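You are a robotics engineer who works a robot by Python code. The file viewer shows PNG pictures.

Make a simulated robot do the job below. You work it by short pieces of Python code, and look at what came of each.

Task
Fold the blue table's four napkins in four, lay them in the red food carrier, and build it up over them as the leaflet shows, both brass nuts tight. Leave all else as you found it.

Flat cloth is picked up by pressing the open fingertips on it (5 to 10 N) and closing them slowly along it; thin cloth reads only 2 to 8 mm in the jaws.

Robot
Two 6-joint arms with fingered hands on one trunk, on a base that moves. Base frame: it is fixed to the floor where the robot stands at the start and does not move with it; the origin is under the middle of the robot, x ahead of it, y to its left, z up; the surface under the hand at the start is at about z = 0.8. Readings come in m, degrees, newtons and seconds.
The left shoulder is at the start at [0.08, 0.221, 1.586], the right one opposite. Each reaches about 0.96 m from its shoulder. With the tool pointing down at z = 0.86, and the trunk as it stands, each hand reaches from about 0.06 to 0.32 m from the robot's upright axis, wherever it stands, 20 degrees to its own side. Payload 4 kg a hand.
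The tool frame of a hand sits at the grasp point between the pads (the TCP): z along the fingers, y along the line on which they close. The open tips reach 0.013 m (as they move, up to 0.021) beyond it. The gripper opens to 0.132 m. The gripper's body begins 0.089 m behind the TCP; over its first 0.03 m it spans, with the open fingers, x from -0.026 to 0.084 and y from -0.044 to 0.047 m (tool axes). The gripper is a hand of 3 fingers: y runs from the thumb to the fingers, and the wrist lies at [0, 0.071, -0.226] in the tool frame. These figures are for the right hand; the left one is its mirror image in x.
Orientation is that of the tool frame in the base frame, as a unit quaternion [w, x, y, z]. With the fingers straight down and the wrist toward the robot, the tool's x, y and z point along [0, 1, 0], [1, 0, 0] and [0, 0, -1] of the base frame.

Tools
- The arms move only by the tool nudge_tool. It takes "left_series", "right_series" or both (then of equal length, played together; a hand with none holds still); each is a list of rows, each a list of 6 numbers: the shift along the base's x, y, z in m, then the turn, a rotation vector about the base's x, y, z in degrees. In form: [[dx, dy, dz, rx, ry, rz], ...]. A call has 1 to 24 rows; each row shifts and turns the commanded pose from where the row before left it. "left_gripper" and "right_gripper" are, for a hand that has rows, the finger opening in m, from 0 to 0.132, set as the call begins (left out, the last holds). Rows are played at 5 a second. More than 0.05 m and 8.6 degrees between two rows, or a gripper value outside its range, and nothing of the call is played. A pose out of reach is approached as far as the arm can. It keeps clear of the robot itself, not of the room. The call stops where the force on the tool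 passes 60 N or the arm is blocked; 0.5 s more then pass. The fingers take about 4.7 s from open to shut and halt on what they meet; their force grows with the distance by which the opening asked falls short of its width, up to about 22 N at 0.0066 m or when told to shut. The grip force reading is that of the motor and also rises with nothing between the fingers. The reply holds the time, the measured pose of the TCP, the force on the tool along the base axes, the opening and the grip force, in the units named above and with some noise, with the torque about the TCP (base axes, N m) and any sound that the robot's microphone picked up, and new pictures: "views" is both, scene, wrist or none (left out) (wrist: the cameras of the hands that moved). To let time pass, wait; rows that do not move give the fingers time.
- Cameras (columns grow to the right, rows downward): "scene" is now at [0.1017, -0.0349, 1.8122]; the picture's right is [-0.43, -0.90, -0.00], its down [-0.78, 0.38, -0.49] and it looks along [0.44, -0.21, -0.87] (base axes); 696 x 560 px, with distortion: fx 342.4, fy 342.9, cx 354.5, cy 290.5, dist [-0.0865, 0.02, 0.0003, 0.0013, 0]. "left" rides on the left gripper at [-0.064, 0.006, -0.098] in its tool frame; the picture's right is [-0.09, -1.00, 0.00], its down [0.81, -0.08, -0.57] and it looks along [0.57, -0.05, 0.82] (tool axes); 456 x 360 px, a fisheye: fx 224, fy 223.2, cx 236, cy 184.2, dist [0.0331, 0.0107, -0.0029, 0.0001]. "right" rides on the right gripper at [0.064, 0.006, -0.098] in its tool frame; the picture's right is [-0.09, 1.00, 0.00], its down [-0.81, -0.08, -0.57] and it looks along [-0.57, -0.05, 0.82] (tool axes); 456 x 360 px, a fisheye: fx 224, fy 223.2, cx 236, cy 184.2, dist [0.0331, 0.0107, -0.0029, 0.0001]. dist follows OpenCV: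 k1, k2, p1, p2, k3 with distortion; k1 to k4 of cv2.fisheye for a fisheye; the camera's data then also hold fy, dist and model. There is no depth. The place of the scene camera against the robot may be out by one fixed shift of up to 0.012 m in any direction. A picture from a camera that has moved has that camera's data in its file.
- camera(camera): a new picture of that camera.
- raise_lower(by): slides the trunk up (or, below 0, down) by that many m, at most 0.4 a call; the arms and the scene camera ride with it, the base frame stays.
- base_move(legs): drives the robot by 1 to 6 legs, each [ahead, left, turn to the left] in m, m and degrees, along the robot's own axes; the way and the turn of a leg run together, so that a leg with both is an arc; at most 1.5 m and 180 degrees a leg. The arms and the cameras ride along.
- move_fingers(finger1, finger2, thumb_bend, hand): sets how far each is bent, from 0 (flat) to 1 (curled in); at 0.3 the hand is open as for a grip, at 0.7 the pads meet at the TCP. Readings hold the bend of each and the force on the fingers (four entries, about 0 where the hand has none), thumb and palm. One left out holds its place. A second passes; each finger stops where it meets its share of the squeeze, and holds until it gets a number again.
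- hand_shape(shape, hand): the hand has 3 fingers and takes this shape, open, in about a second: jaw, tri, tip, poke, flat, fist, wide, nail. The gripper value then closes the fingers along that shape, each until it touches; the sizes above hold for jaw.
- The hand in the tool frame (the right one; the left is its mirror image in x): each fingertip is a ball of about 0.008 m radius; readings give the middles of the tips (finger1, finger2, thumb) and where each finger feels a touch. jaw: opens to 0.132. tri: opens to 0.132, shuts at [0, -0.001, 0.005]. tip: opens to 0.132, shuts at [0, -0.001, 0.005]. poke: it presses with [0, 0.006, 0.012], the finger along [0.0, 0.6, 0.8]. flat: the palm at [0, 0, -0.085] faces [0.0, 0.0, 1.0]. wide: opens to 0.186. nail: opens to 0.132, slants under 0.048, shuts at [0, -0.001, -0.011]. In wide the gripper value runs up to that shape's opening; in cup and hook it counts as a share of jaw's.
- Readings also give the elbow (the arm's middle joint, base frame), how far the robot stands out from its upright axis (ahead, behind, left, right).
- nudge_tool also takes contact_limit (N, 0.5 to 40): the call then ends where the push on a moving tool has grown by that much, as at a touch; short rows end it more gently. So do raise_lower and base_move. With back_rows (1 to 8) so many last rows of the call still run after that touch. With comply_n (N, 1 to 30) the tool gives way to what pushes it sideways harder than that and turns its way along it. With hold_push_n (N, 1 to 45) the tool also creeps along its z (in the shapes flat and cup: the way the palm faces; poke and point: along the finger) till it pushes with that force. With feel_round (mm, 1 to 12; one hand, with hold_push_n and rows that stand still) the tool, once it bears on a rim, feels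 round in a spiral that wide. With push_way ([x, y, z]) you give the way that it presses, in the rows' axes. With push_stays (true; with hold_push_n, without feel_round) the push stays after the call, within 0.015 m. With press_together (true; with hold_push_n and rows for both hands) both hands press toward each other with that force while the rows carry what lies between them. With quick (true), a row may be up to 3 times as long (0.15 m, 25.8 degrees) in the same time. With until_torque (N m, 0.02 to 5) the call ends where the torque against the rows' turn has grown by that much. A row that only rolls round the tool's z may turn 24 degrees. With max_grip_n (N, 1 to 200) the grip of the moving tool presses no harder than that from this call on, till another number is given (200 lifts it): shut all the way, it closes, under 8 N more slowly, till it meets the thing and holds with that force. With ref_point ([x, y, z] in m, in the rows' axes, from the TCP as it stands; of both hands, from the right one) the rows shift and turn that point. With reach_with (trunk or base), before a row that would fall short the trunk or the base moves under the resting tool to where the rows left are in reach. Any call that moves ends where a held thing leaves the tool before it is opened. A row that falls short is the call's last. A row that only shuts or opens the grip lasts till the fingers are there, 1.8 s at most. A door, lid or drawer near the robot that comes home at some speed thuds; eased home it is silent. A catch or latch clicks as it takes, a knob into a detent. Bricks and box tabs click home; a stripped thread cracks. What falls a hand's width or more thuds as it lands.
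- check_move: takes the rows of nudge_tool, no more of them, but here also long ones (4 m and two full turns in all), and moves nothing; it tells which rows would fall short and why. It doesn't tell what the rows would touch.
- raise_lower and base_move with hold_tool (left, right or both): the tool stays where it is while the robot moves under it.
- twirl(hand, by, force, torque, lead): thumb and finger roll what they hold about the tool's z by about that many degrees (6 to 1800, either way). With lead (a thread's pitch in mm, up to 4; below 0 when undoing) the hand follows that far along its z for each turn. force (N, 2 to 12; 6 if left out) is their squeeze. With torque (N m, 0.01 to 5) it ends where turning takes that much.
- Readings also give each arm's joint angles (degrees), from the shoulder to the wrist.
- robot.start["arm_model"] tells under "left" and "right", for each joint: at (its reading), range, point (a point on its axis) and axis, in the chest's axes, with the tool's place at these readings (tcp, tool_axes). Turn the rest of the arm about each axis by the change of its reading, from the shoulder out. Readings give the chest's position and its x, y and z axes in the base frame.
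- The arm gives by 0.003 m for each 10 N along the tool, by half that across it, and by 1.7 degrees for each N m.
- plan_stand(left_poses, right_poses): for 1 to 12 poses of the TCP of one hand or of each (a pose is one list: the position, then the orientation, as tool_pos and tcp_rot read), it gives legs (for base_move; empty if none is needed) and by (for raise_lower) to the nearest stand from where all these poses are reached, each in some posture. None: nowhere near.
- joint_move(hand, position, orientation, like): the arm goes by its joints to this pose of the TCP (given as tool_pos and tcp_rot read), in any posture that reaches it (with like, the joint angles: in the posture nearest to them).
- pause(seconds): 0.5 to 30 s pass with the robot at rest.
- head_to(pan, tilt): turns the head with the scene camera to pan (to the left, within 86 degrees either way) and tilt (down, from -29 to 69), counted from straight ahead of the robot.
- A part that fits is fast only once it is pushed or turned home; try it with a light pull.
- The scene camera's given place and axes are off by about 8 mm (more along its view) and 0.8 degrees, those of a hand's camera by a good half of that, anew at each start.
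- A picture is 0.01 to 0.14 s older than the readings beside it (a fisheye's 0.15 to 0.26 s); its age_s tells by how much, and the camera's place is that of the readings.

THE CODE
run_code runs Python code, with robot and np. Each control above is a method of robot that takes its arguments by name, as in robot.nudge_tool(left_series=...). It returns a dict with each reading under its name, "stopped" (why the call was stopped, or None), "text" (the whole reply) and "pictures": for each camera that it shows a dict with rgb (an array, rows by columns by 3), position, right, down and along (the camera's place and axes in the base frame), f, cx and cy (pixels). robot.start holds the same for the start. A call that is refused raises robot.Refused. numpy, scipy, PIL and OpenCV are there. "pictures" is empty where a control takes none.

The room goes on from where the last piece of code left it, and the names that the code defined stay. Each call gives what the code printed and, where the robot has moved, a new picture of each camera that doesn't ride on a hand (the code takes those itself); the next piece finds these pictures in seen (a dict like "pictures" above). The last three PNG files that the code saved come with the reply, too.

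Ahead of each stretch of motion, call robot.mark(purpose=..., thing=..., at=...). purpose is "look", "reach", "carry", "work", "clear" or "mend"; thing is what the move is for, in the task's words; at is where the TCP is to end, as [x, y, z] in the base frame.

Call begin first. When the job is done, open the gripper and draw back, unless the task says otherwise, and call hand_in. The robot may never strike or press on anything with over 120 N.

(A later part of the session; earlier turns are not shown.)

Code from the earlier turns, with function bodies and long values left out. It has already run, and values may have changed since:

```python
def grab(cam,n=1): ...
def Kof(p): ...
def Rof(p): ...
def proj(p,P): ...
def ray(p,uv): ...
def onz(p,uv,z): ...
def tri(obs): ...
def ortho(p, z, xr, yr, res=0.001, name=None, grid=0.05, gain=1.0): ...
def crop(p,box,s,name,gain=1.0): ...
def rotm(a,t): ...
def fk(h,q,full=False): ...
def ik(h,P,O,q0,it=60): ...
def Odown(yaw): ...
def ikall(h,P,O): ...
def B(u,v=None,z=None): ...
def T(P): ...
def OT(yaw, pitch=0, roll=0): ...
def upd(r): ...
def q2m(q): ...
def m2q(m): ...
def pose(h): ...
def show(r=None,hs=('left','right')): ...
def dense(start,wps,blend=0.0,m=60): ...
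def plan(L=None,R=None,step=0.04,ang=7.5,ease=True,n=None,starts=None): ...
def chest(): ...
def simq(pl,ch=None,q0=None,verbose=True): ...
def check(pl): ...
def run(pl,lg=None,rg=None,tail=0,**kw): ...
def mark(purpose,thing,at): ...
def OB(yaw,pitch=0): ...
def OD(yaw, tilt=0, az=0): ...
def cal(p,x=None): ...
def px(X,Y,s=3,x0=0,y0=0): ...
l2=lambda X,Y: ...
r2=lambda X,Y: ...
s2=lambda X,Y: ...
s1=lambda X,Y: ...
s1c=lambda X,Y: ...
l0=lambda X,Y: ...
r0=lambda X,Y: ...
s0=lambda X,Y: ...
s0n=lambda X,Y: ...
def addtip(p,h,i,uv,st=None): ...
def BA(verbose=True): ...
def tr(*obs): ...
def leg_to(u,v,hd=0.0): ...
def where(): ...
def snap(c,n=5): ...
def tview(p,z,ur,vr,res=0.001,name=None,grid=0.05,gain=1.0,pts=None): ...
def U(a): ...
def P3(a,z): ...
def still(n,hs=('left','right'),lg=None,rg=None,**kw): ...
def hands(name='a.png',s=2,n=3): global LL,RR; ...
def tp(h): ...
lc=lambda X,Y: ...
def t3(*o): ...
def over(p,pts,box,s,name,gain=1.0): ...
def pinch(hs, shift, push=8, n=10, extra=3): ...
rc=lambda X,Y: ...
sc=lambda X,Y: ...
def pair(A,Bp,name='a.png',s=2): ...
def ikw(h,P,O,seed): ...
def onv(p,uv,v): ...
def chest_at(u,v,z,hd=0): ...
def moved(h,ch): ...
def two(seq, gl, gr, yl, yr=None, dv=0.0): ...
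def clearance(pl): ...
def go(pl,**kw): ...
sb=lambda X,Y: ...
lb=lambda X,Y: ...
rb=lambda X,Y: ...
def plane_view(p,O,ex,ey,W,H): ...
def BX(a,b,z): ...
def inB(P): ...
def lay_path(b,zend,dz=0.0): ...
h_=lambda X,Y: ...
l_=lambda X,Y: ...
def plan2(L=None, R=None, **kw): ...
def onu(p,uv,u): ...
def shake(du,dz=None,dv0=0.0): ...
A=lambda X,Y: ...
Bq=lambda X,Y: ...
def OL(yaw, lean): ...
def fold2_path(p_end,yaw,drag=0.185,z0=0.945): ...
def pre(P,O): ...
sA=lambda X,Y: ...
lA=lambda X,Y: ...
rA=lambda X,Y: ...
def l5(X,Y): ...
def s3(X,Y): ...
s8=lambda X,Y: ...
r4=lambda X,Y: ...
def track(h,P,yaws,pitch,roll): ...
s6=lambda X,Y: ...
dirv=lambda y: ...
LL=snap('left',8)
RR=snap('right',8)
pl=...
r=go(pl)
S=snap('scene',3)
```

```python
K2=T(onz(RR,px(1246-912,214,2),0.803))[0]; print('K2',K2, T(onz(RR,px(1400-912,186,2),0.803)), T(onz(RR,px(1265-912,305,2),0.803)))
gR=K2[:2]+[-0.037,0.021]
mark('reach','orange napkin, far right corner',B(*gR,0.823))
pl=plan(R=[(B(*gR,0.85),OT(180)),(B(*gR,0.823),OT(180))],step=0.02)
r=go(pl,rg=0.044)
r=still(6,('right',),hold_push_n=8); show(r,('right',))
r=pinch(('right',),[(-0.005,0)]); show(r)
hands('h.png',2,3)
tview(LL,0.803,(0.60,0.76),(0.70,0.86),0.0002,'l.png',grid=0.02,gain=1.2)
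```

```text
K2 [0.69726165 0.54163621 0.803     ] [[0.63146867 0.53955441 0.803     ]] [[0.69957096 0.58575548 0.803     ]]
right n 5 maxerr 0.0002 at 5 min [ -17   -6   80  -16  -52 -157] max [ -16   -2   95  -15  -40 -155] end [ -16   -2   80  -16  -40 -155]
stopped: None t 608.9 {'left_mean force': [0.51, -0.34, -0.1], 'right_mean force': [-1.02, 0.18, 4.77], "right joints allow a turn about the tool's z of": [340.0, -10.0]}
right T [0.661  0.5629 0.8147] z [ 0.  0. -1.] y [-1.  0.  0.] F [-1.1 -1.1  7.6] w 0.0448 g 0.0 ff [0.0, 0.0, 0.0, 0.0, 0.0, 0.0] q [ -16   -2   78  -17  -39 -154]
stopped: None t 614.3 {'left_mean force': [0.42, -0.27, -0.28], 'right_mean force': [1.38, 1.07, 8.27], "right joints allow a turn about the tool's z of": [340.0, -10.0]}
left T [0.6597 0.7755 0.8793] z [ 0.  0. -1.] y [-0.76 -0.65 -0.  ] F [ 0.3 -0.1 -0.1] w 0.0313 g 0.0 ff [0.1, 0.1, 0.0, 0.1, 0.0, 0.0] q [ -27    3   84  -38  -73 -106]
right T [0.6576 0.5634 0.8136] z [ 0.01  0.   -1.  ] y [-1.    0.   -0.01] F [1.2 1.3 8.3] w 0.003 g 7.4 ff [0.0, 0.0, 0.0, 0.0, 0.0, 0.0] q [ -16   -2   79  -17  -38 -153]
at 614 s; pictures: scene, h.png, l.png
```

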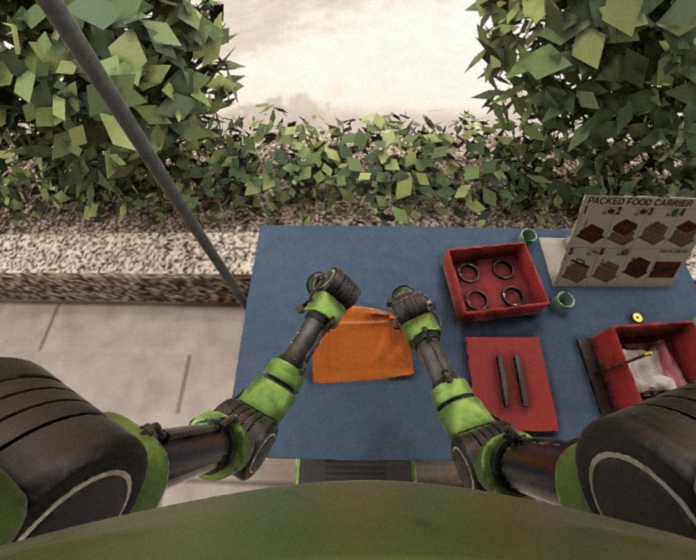

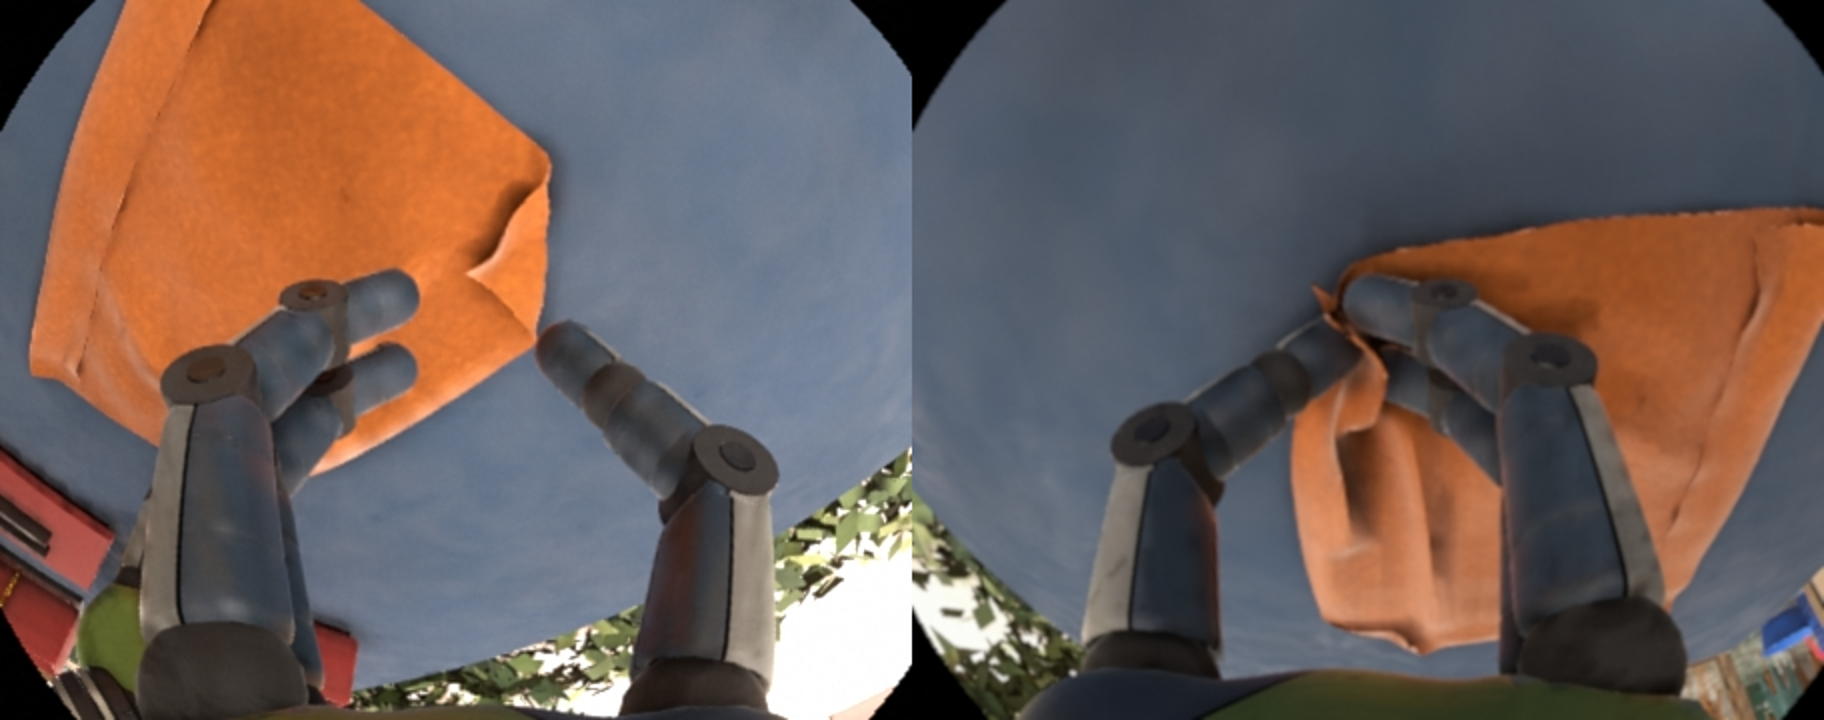

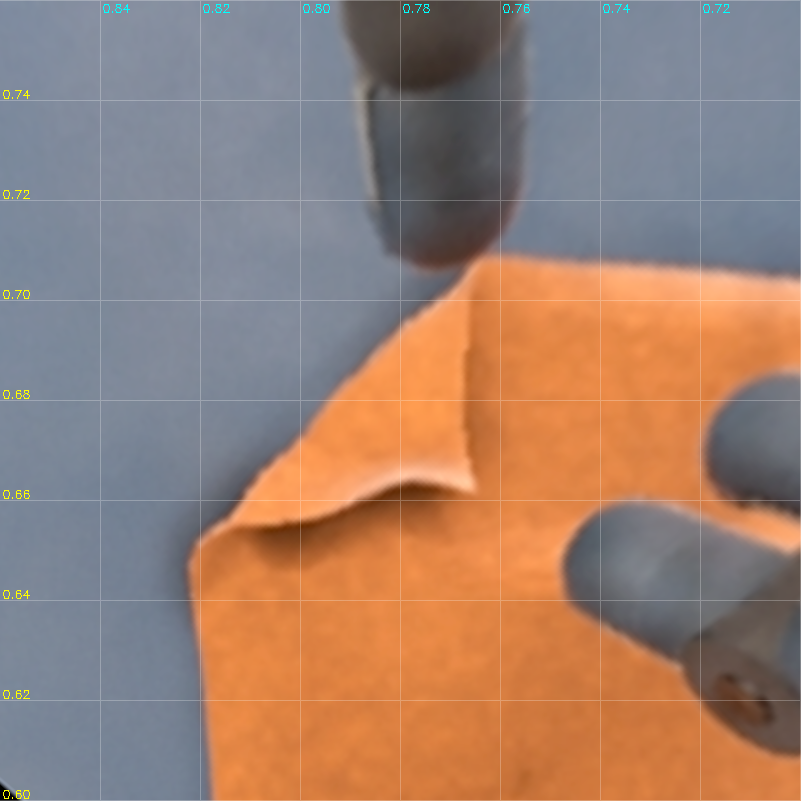

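```python
def atF(u,v,z,yaw,lean,w=0.06):
    O=OL(yaw,lean); return (B(u,v,z)-O@np.array([0,w/2+0.008,0.005]),O)
W1=[atF(0.630,0.781,0.845,-160,15),atF(0.634,0.782,0.8122,-165,17)]
mark('mend','orange napkin: wipe the folded-over corner open',atF(0.705,0.815,0.8125,-150,17)[0])
pl=plan(L=W1,step=0.02); clearance(pl); r=go(pl,lg=0.06,tail=1); show(r,('left',)); L1=snap('left',2)
pl=plan(L=[atF(0.668,0.790,0.812,-163,17)],step=0.01); r=go(pl); show(r,('left',)); L2=snap('left',2)
pair(L1,L2,'p.png')
```

```text
min axis distance between arms 0.177
left n 6 maxerr 0.0000 at 4 min [ -28   -5   78  -58  -73 -108] max [ -27    3   86  -38  -42 -103] end [ -28   -5   78  -58  -42 -103]
stopped: None t 616.1 {"left joints allow a turn about the tool's z of": [20.0, -310.0]}
left T [0.6678 0.7911 0.8277] z [ 0.28  0.07 -0.96] y [-0.92 -0.24 -0.29] F [ 0.9 -0.7 -1.7] w 0.0591 g 0.1 ff [0.1, 0.0, 0.0, 0.1, 0.0, 0.0] q [ -28   -5   79  -58  -42 -103]
left n 5 maxerr 0.0001 at 4 min [ -28   -5   73  -58  -42 -104] max [ -25    0   78  -58  -41 -103] end [ -25    0   73  -58  -41 -104]
stopped: None t 617.7 {"left joints allow a turn about the tool's z of": [20.0, -310.0]}
left T [0.702  0.8    0.8283] z [ 0.28  0.08 -0.96] y [-0.92 -0.28 -0.29] F [ 1.  -0.6 -1.7] w 0.0591 g 0.0 ff [0.0, 0.1, 0.1, 0.0, 0.1, 0.0] q [ -24    0   74  -58  -40 -104]
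at 618 s; pictures: scene, p.png
```

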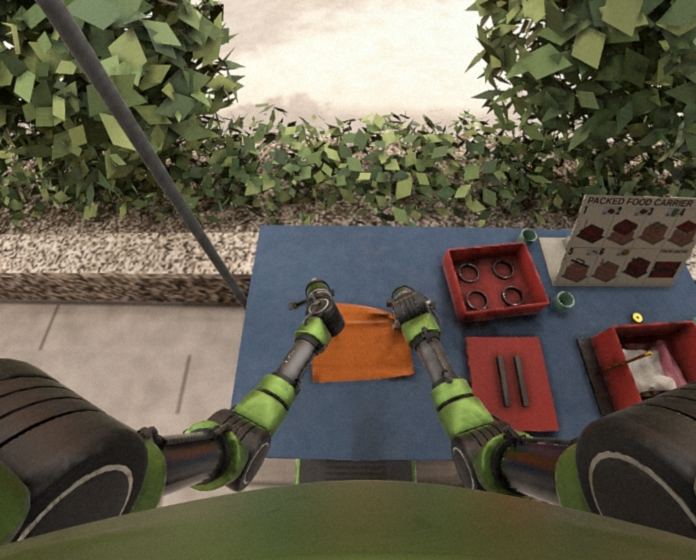

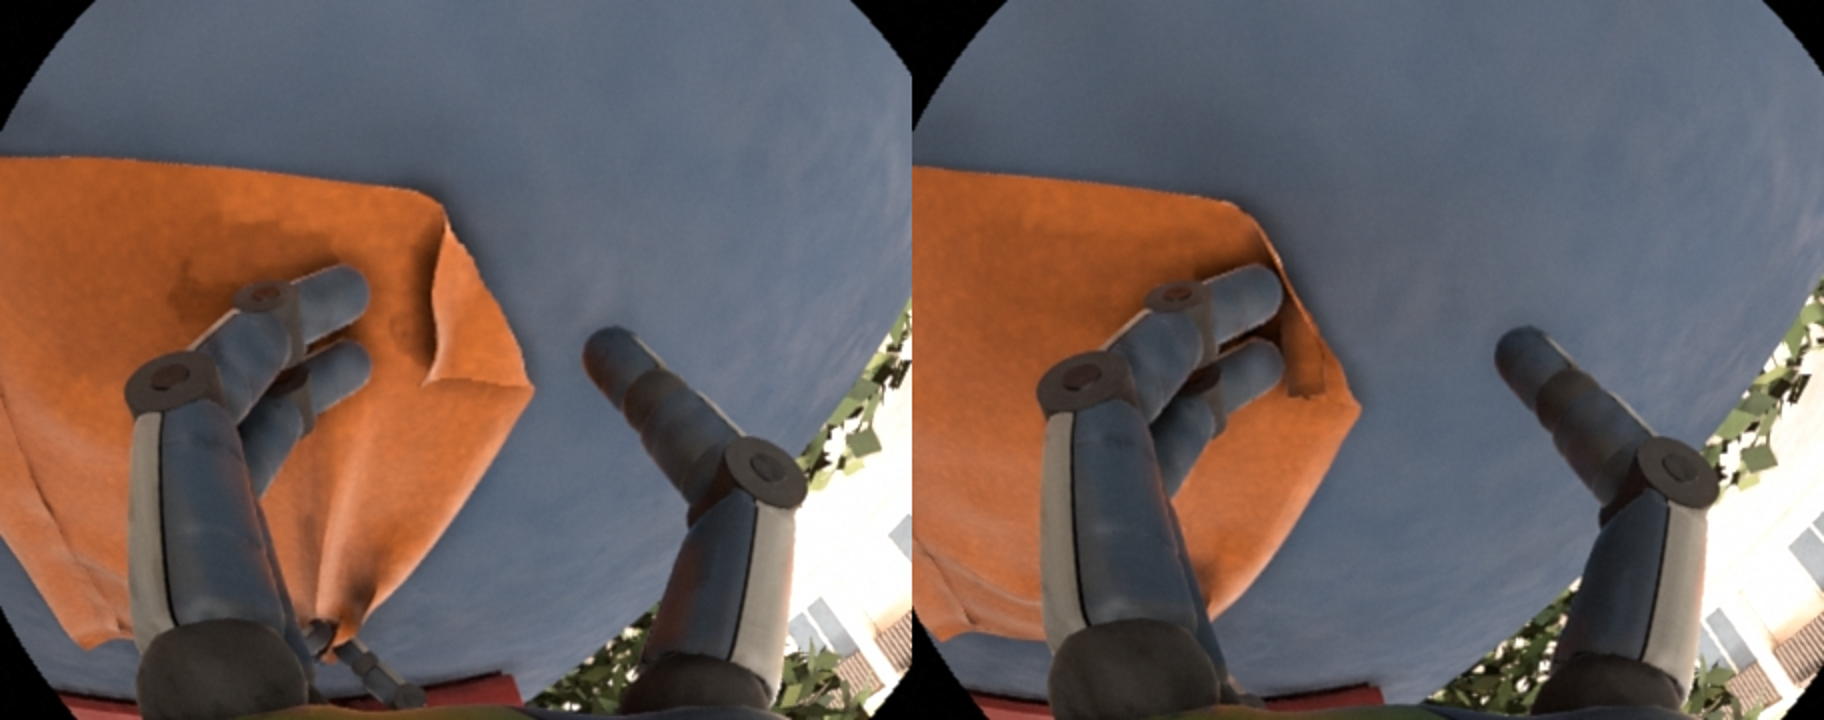

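```python
L2=snap('left',8); crop(L2,(130,85,250,225),8,'l2.png',gain=1.4); crop(L1,(170,85,290,225),8,'l1.png',gain=1.4)
RR=snap('right',8); crop(RR,(190,290,310,350),10,'r2.png',gain=1.3)
```

```text
at 618 s; pictures: l2.png, l1.png, r2.png
```

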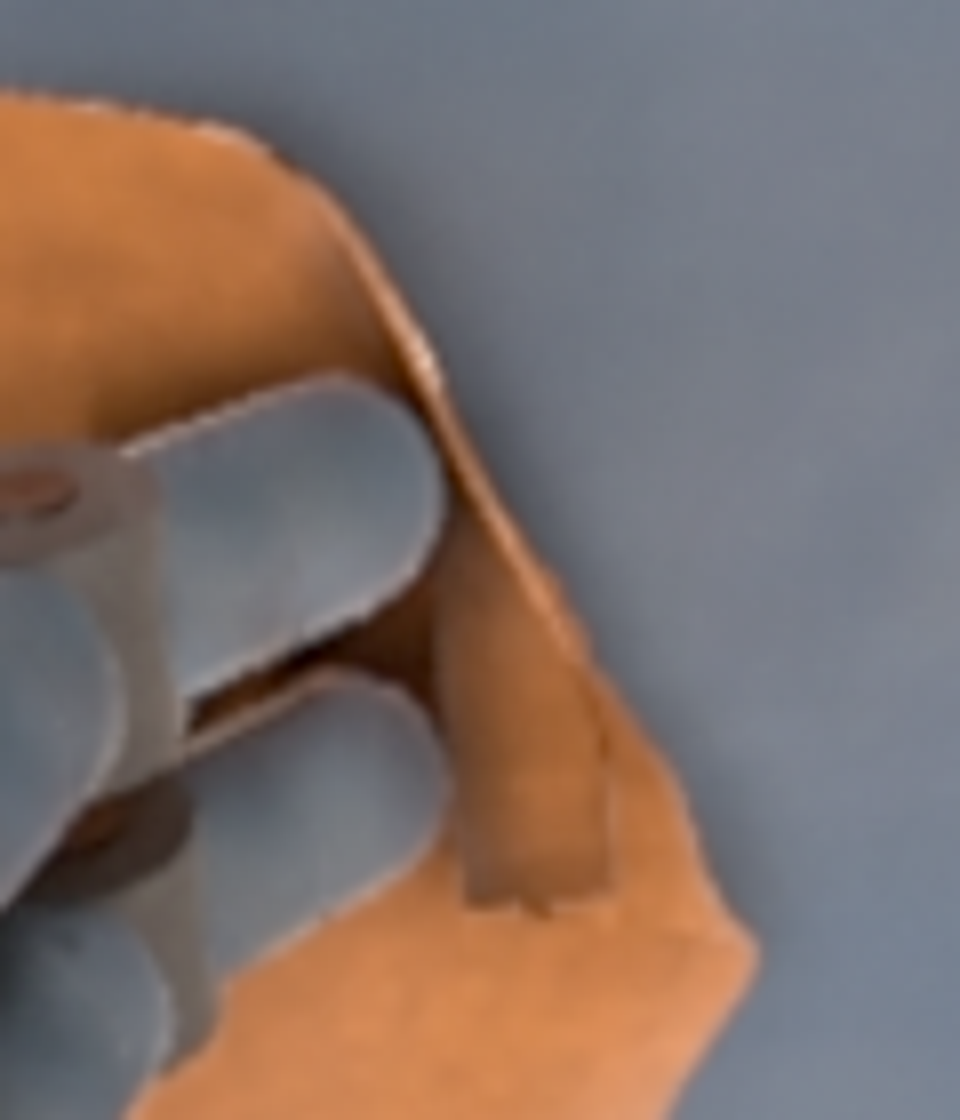

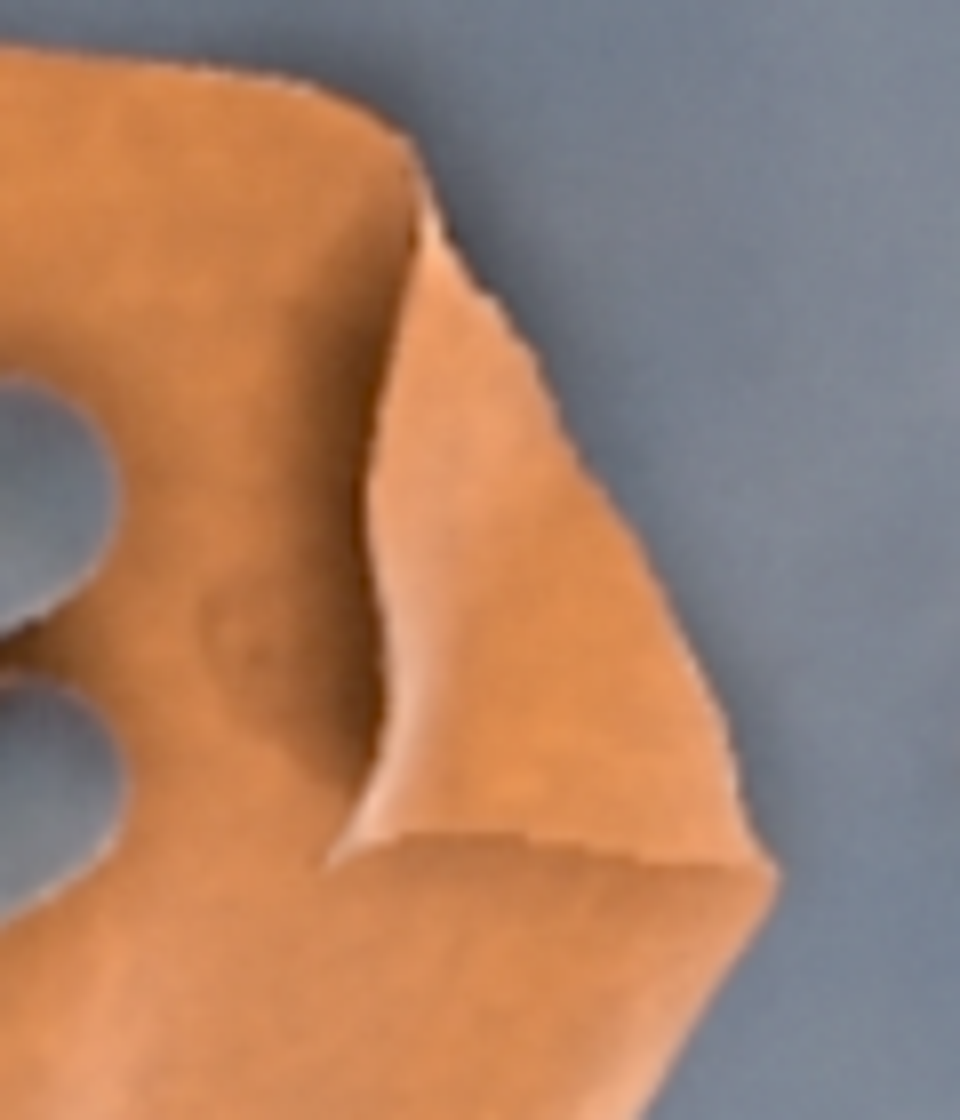

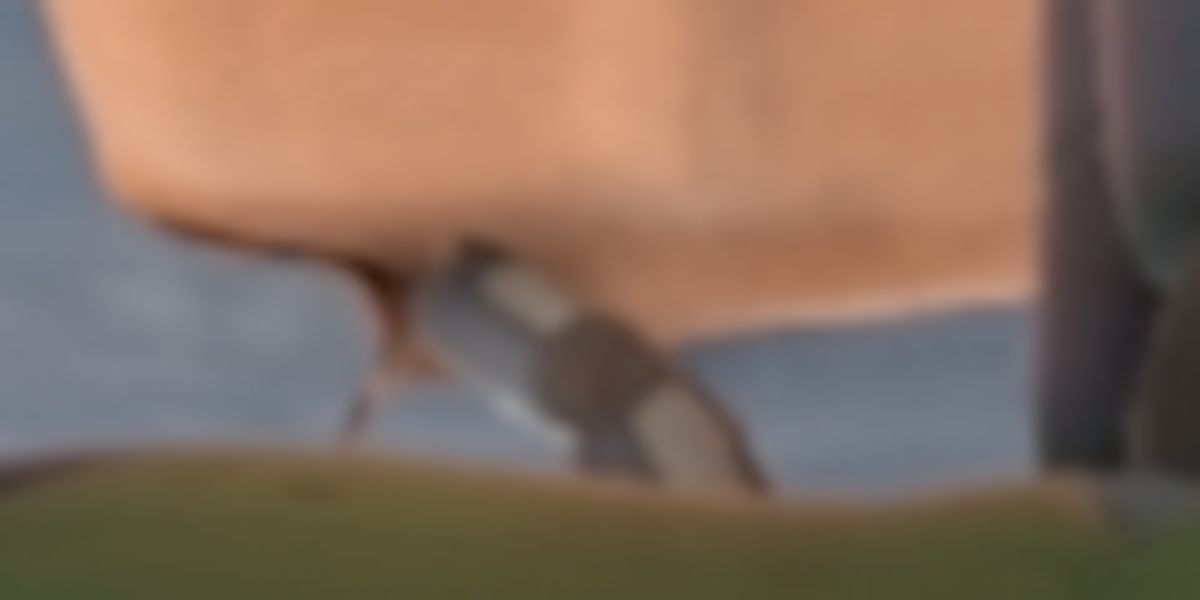

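```python
pl=plan(L=[atF(0.69,0.801,0.8112,-163,17),atF(0.722,0.822,0.8108,-163,17)],step=0.01); r=go(pl); show(r,('left',)); L1=snap('left',2)
mark('reach','orange napkin, far left corner',B(0.685,0.80,0.823))
pl=plan(L=[atF(0.728,0.826,0.835,-165,14),(B(0.715,0.812,0.865),OT(-172,4)),(B(0.69,0.80,0.865),OT(-176,0))],step=0.025); r=go(pl,lg=0.044); show(r,('left',))
LL=snap('left',3); pair(L1,LL,'p.png')
tview(LL,0.803,(0.60,0.78),(0.70,0.88),0.0002,'l.png',grid=0.02,gain=1.2)
```

```text
left n 8 maxerr 0.0001 at 5 min [ -24    0   65  -58  -40 -108] max [ -17    7   73  -57  -34 -104] end [ -17    7   65  -57  -34 -108]
stopped: None t 619.8 {"left joints allow a turn about the tool's z of": [20.0, -310.0]}
left T [0.7541 0.8323 0.8264] z [ 0.28  0.09 -0.96] y [-0.91 -0.28 -0.29] F [ 1.1 -1.6 -1. ] w 0.0597 g 0.1 ff [0.0, 0.0, 0.1, 0.0, 0.1, 0.0] q [ -17    6   66  -57  -35 -108]
left n 6 maxerr 0.0000 at 3 min [ -17    2   65  -58  -48 -152] max [ -15    7   83  -18  -35 -107] end [ -17    2   83  -18  -48 -152]
stopped: None t 621.4 {"left joints allow a turn about the tool's z of": [10.0, -330.0]}
left T [0.6906 0.8005 0.8647] z [ 0.   -0.01 -1.  ] y [-1.   -0.07 -0.  ] F [ 1.  -0.2 -0.2] w 0.0446 g 0.0 ff [0.1, 0.1, 0.0, 0.1, 0.0, 0.0] q [ -17    1   84  -18  -48 -152]
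at 621 s; pictures: scene, p.png, l.png
```

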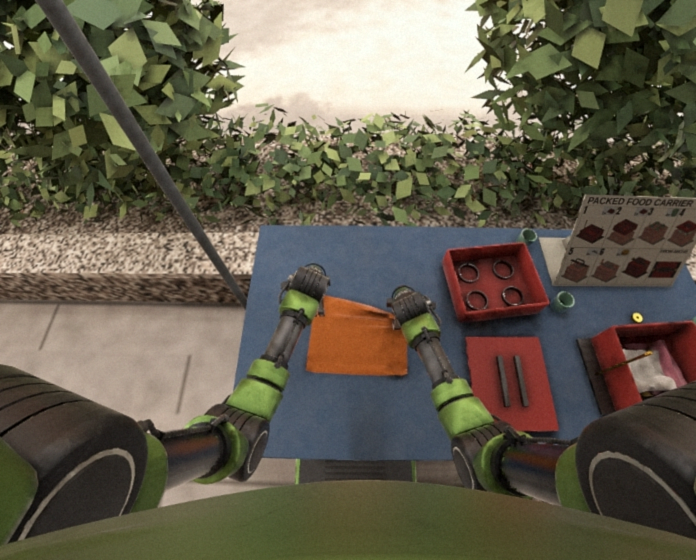

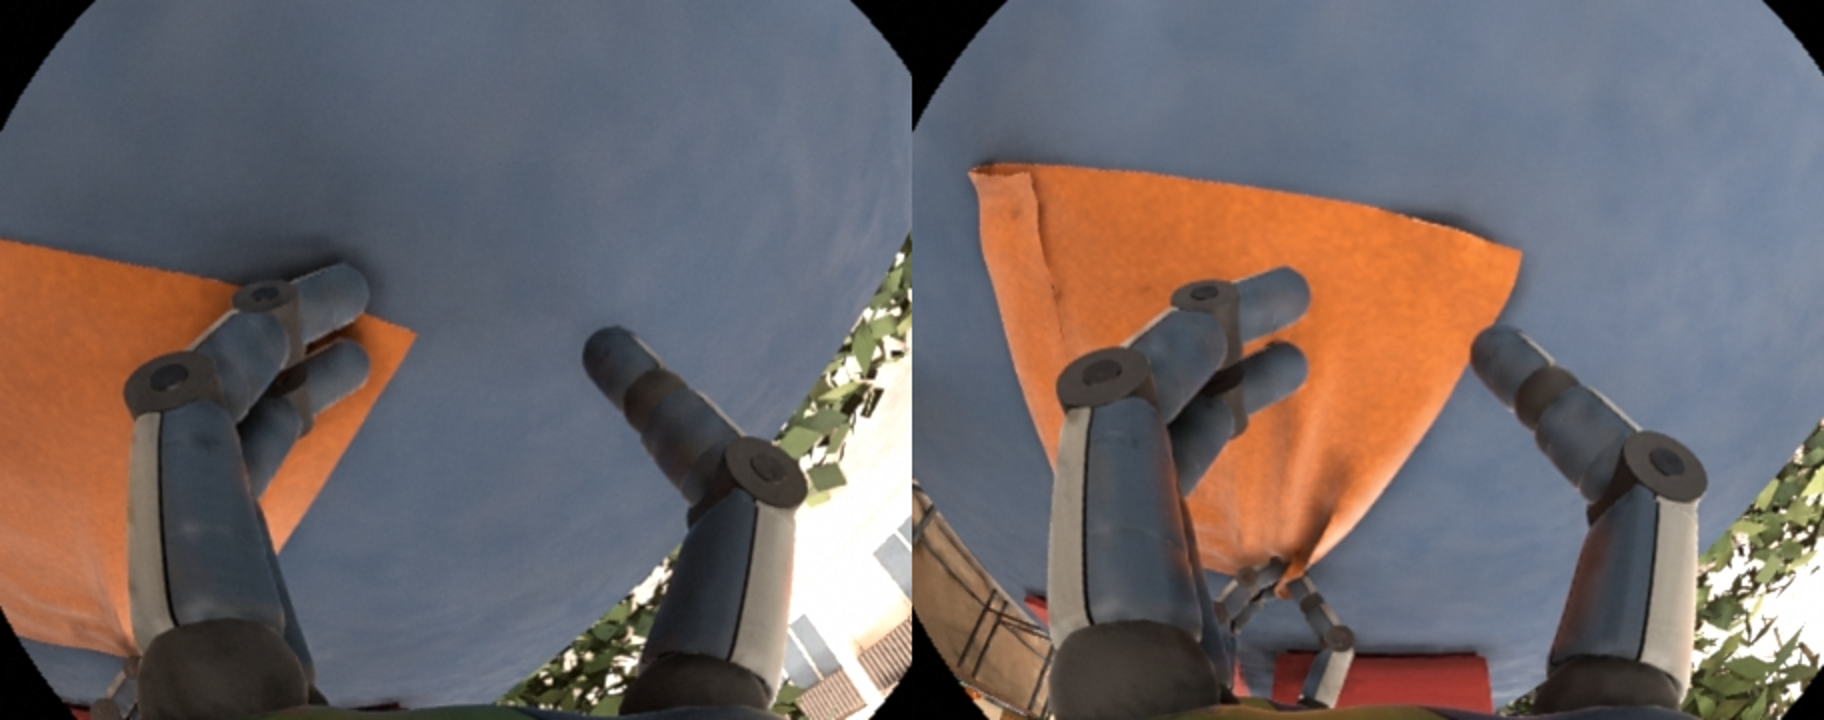

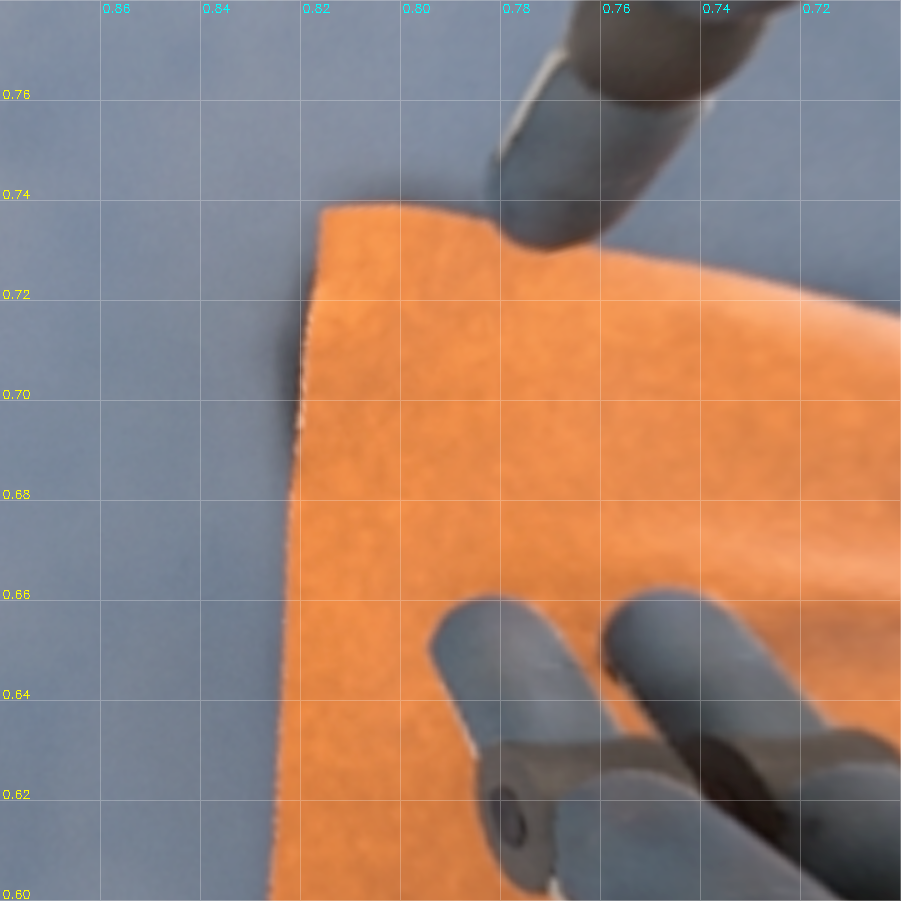

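```python
gL=np.array([0.7005,0.7975])
pl=plan(L=[(B(*gL,0.843),OT(-182)),(B(*gL,0.823),OT(-182))],step=0.02); r=go(pl)
r=still(6,('left',),hold_push_n=8)
r=pinch(('left',),[(-0.005,0)]); show(r)
hands('h0.png',2,1)
mark('work','orange napkin: lift by two corners to spread it',B(0.53,0.56,1.075))
pl=plan(L=[(B(0.69,0.797,0.86),OT(-181)),(B(0.62,0.798,0.975),OT(-178)),(B(0.525,0.7995,1.08),OT(-177,2))],R=[(B(0.655,0.563,0.86),OT(180)),(B(0.605,0.562,0.975),OT(178)),(B(0.525,0.5605,1.08),OT(177,2))])
print(np.linalg.norm(pl['left']['P']-pl['right']['P'],axis=1).round(3))
r=go(pl,tail=3,max_grip_n=200); show(r)
hands('h.png',2,2); S=snap('scene',3); crop(S,(280,280,440,420),7,'s.png',gain=1.4)
```

```text
left n 4 maxerr 0.0001 at 4 min [ -17    2   72  -17  -48 -159] max [ -16    5   83  -14  -39 -152] end [ -16    5   72  -14  -39 -158]
stopped: None t 629.7 {'left_mean force': [2.65, -0.72, 7.89], 'right_mean force': [0.04, 0.5, 6.92], "left joints allow a turn about the tool's z of": [0.0, -150.0]}
left T [0.6986 0.7962 0.8153] z [ 0.01  0.   -1.  ] y [-1.    0.03 -0.01] F [ 2.5 -0.3  8. ] w 0.0 g 7.2 ff [0.1, 0.0, 0.0, 0.0, 0.0, 0.0] q [ -16    5   71  -15  -37 -157]
right T [0.6562 0.5637 0.8136] z [ 0.01  0.   -1.  ] y [-1.    0.   -0.01] F [-0.   0.6  7. ] w 0.003 g 7.4 ff [0.0, 0.0, 0.0, 0.0, 0.1, 0.1] q [ -16   -2   79  -17  -39 -153]
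[0.236 0.236 0.237 0.236 0.236 0.236 0.237 0.237 0.238 0.239 0.239]
left n 10 maxerr 0.0000 at 2 min [ -30  -19   71  -21  -83 -158] max [ -16    5  139  -14  -37 -152] end [ -30  -19  139  -21  -83 -152]
right n 10 maxerr 0.0000 at 2 min [ -26  -21   79  -19  -82 -158] max [ -16   -2  140  -14  -38 -154] end [ -26  -21  140  -19  -82 -154]
stopped: None t 632.4 {'left_mean force': [0.17, -2.25, -0.21], 'right_mean force': [0.55, 3.5, -1.0], "left joints allow a turn about the tool's z of": [10.0, -50.0], "right joints allow a turn about the tool's z of": [50.0, -10.0]}
left T [0.5216 0.8    1.0764] z [ 0.03 -0.   -1.  ] y [-1.   -0.05 -0.03] F [ 0.9 -2.4 -0.6] w 0.0 g 22.6 ff [0.0, 0.0, 0.1, 0.0, 0.0, 0.1] q [ -30  -20  139  -21  -83 -152]
right T [0.5232 0.5596 1.0769] z [ 0.03 -0.   -1.  ] y [-1.    0.05 -0.03] F [ 0.5  3.6 -1.6] w 0.0024 g 22.0 ff [0.1, 0.1, 0.1, 0.0, 0.0, 0.0] q [ -27  -21  140  -19  -82 -154]
at 634 s; pictures: scene, h0.png, h.png, s.png
```

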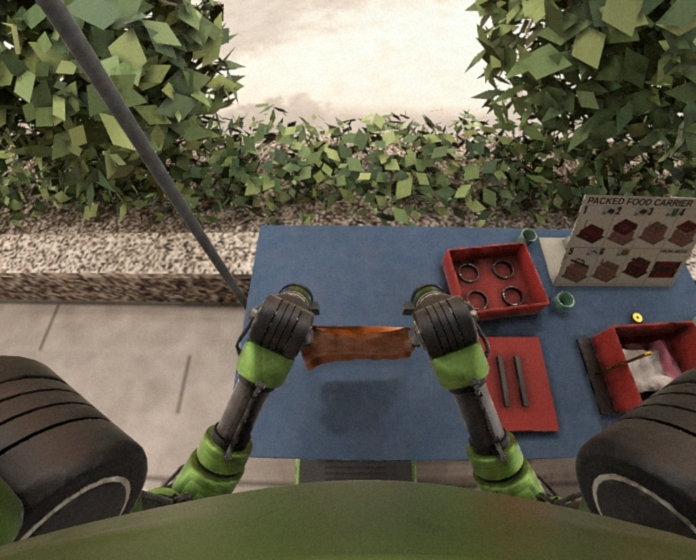

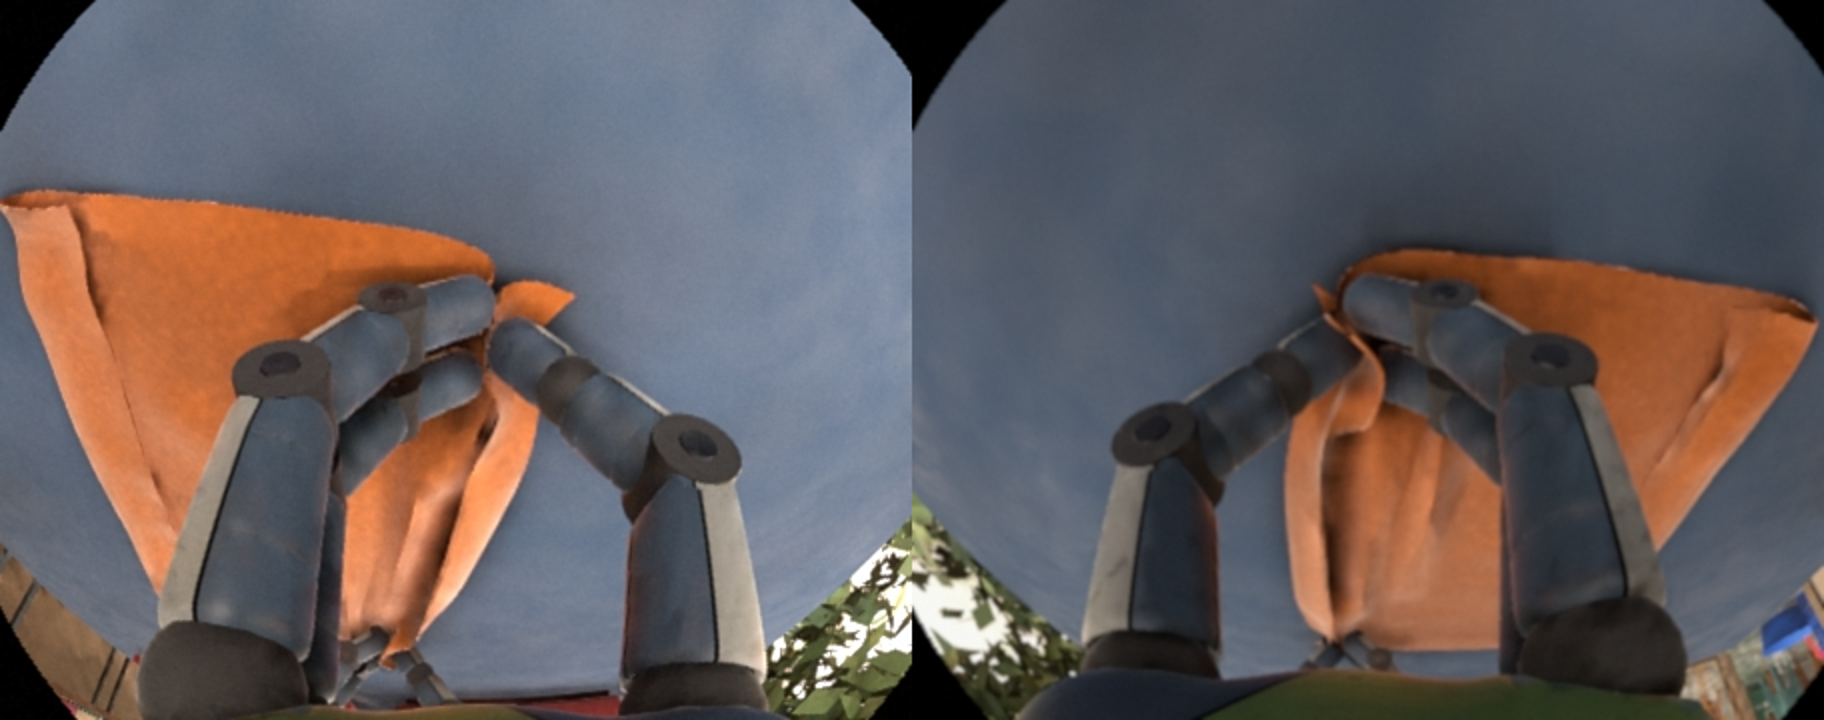

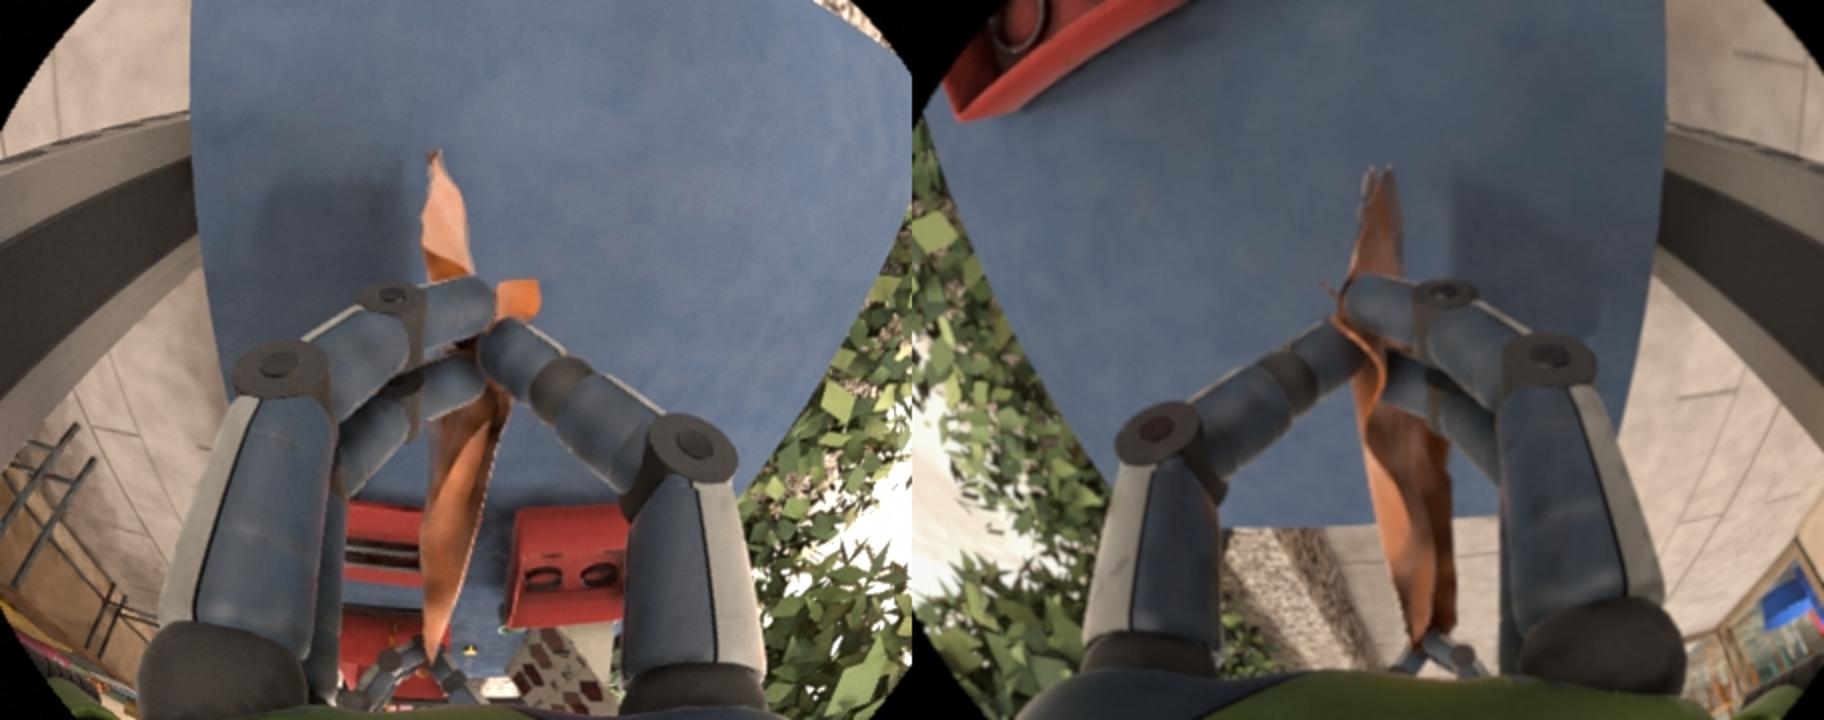

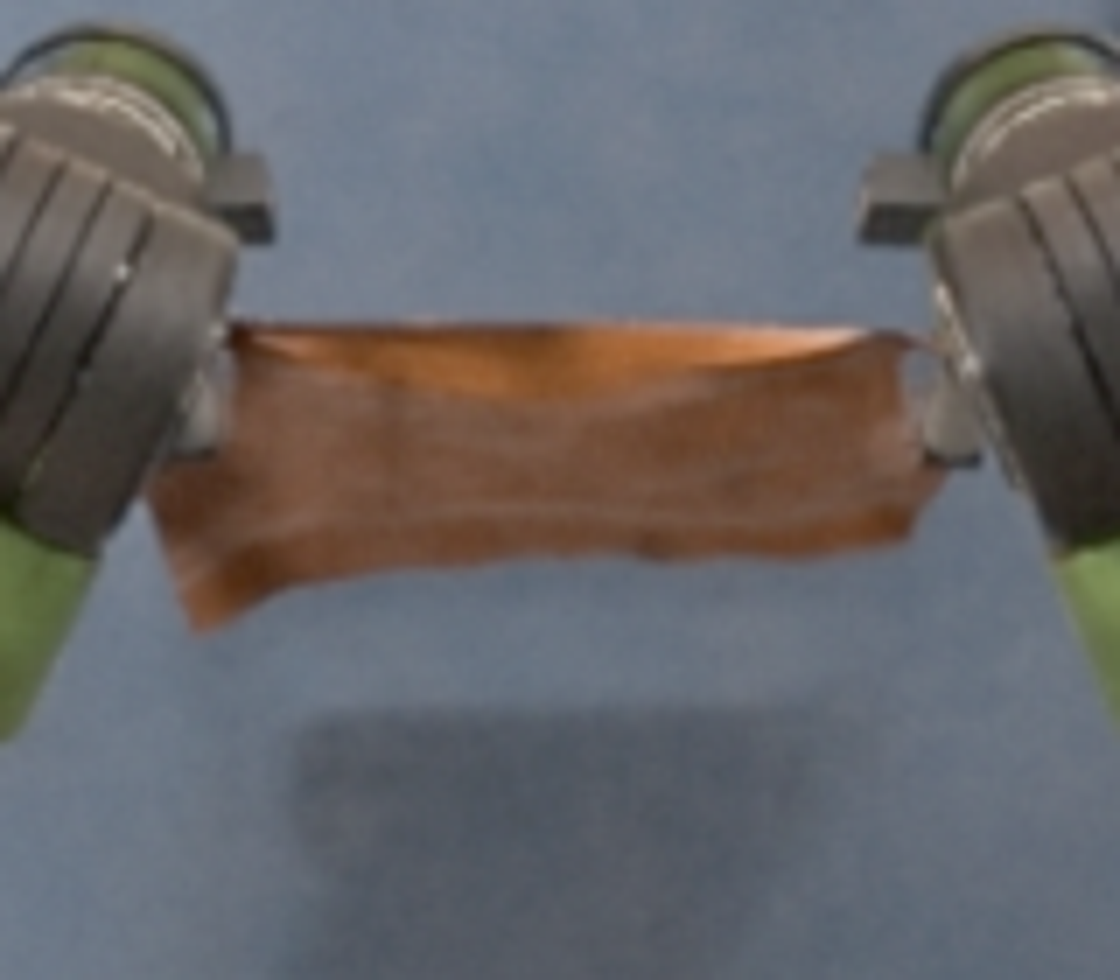

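```python
mark('work','orange napkin: lay it out flat',B(0.75,0.56,0.822))
seq=[(0.515,1.05,0),(0.545,1.012,-2),(0.60,0.957,-4),(0.665,0.90,-4),(0.725,0.855,-3),(0.758,0.836,0),(0.752,0.822,0)]
pl=plan(**two(seq,(0,0.7995),(0,0.5605),-178,178),step=0.03)
r=go(pl,tail=1); show(r)
S=snap('scene',3); tview(S,0.803,(0.42,0.85),(0.46,0.90),0.0005,'s.png',gain=1.2); hands('h.png',2,1)
```

```text
left n 14 maxerr 0.0000 at 13 min [ -30  -21   60  -21  -83 -157] max [ -14   14  139  -13  -37 -151] end [ -15   14   60  -18  -37 -153]
right n 14 maxerr 0.0000 at 13 min [ -26  -22   62  -19  -82 -160] max [ -12   13  140  -12  -37 -154] end [ -12   13   62  -16  -37 -156]
stopped: None t 637.8 {"left joints allow a turn about the tool's z of": [10.0, -90.0], "right joints allow a turn about the tool's z of": [90.0, -10.0]}
left T [0.7531 0.8001 0.8217] z [-0. -0. -1.] y [-1.   -0.03  0.  ] F [ 0.8 -1.6  0.4] w 0.0 g 22.0 ff [0.1, 0.0, 0.1, 0.1, 0.0, 0.0] q [ -14   14   61  -17  -37 -153]
right T [0.7531 0.5609 0.821 ] z [ 0. -0. -1.] y [-1.    0.03 -0.  ] F [ 0.1  1.9 -0.1] w 0.0024 g 21.5 ff [0.0, 0.0, 0.1, 0.1, 0.0, 0.0] q [ -13   13   62  -16  -37 -155]
at 638 s; pictures: scene, s.png, h.png
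```

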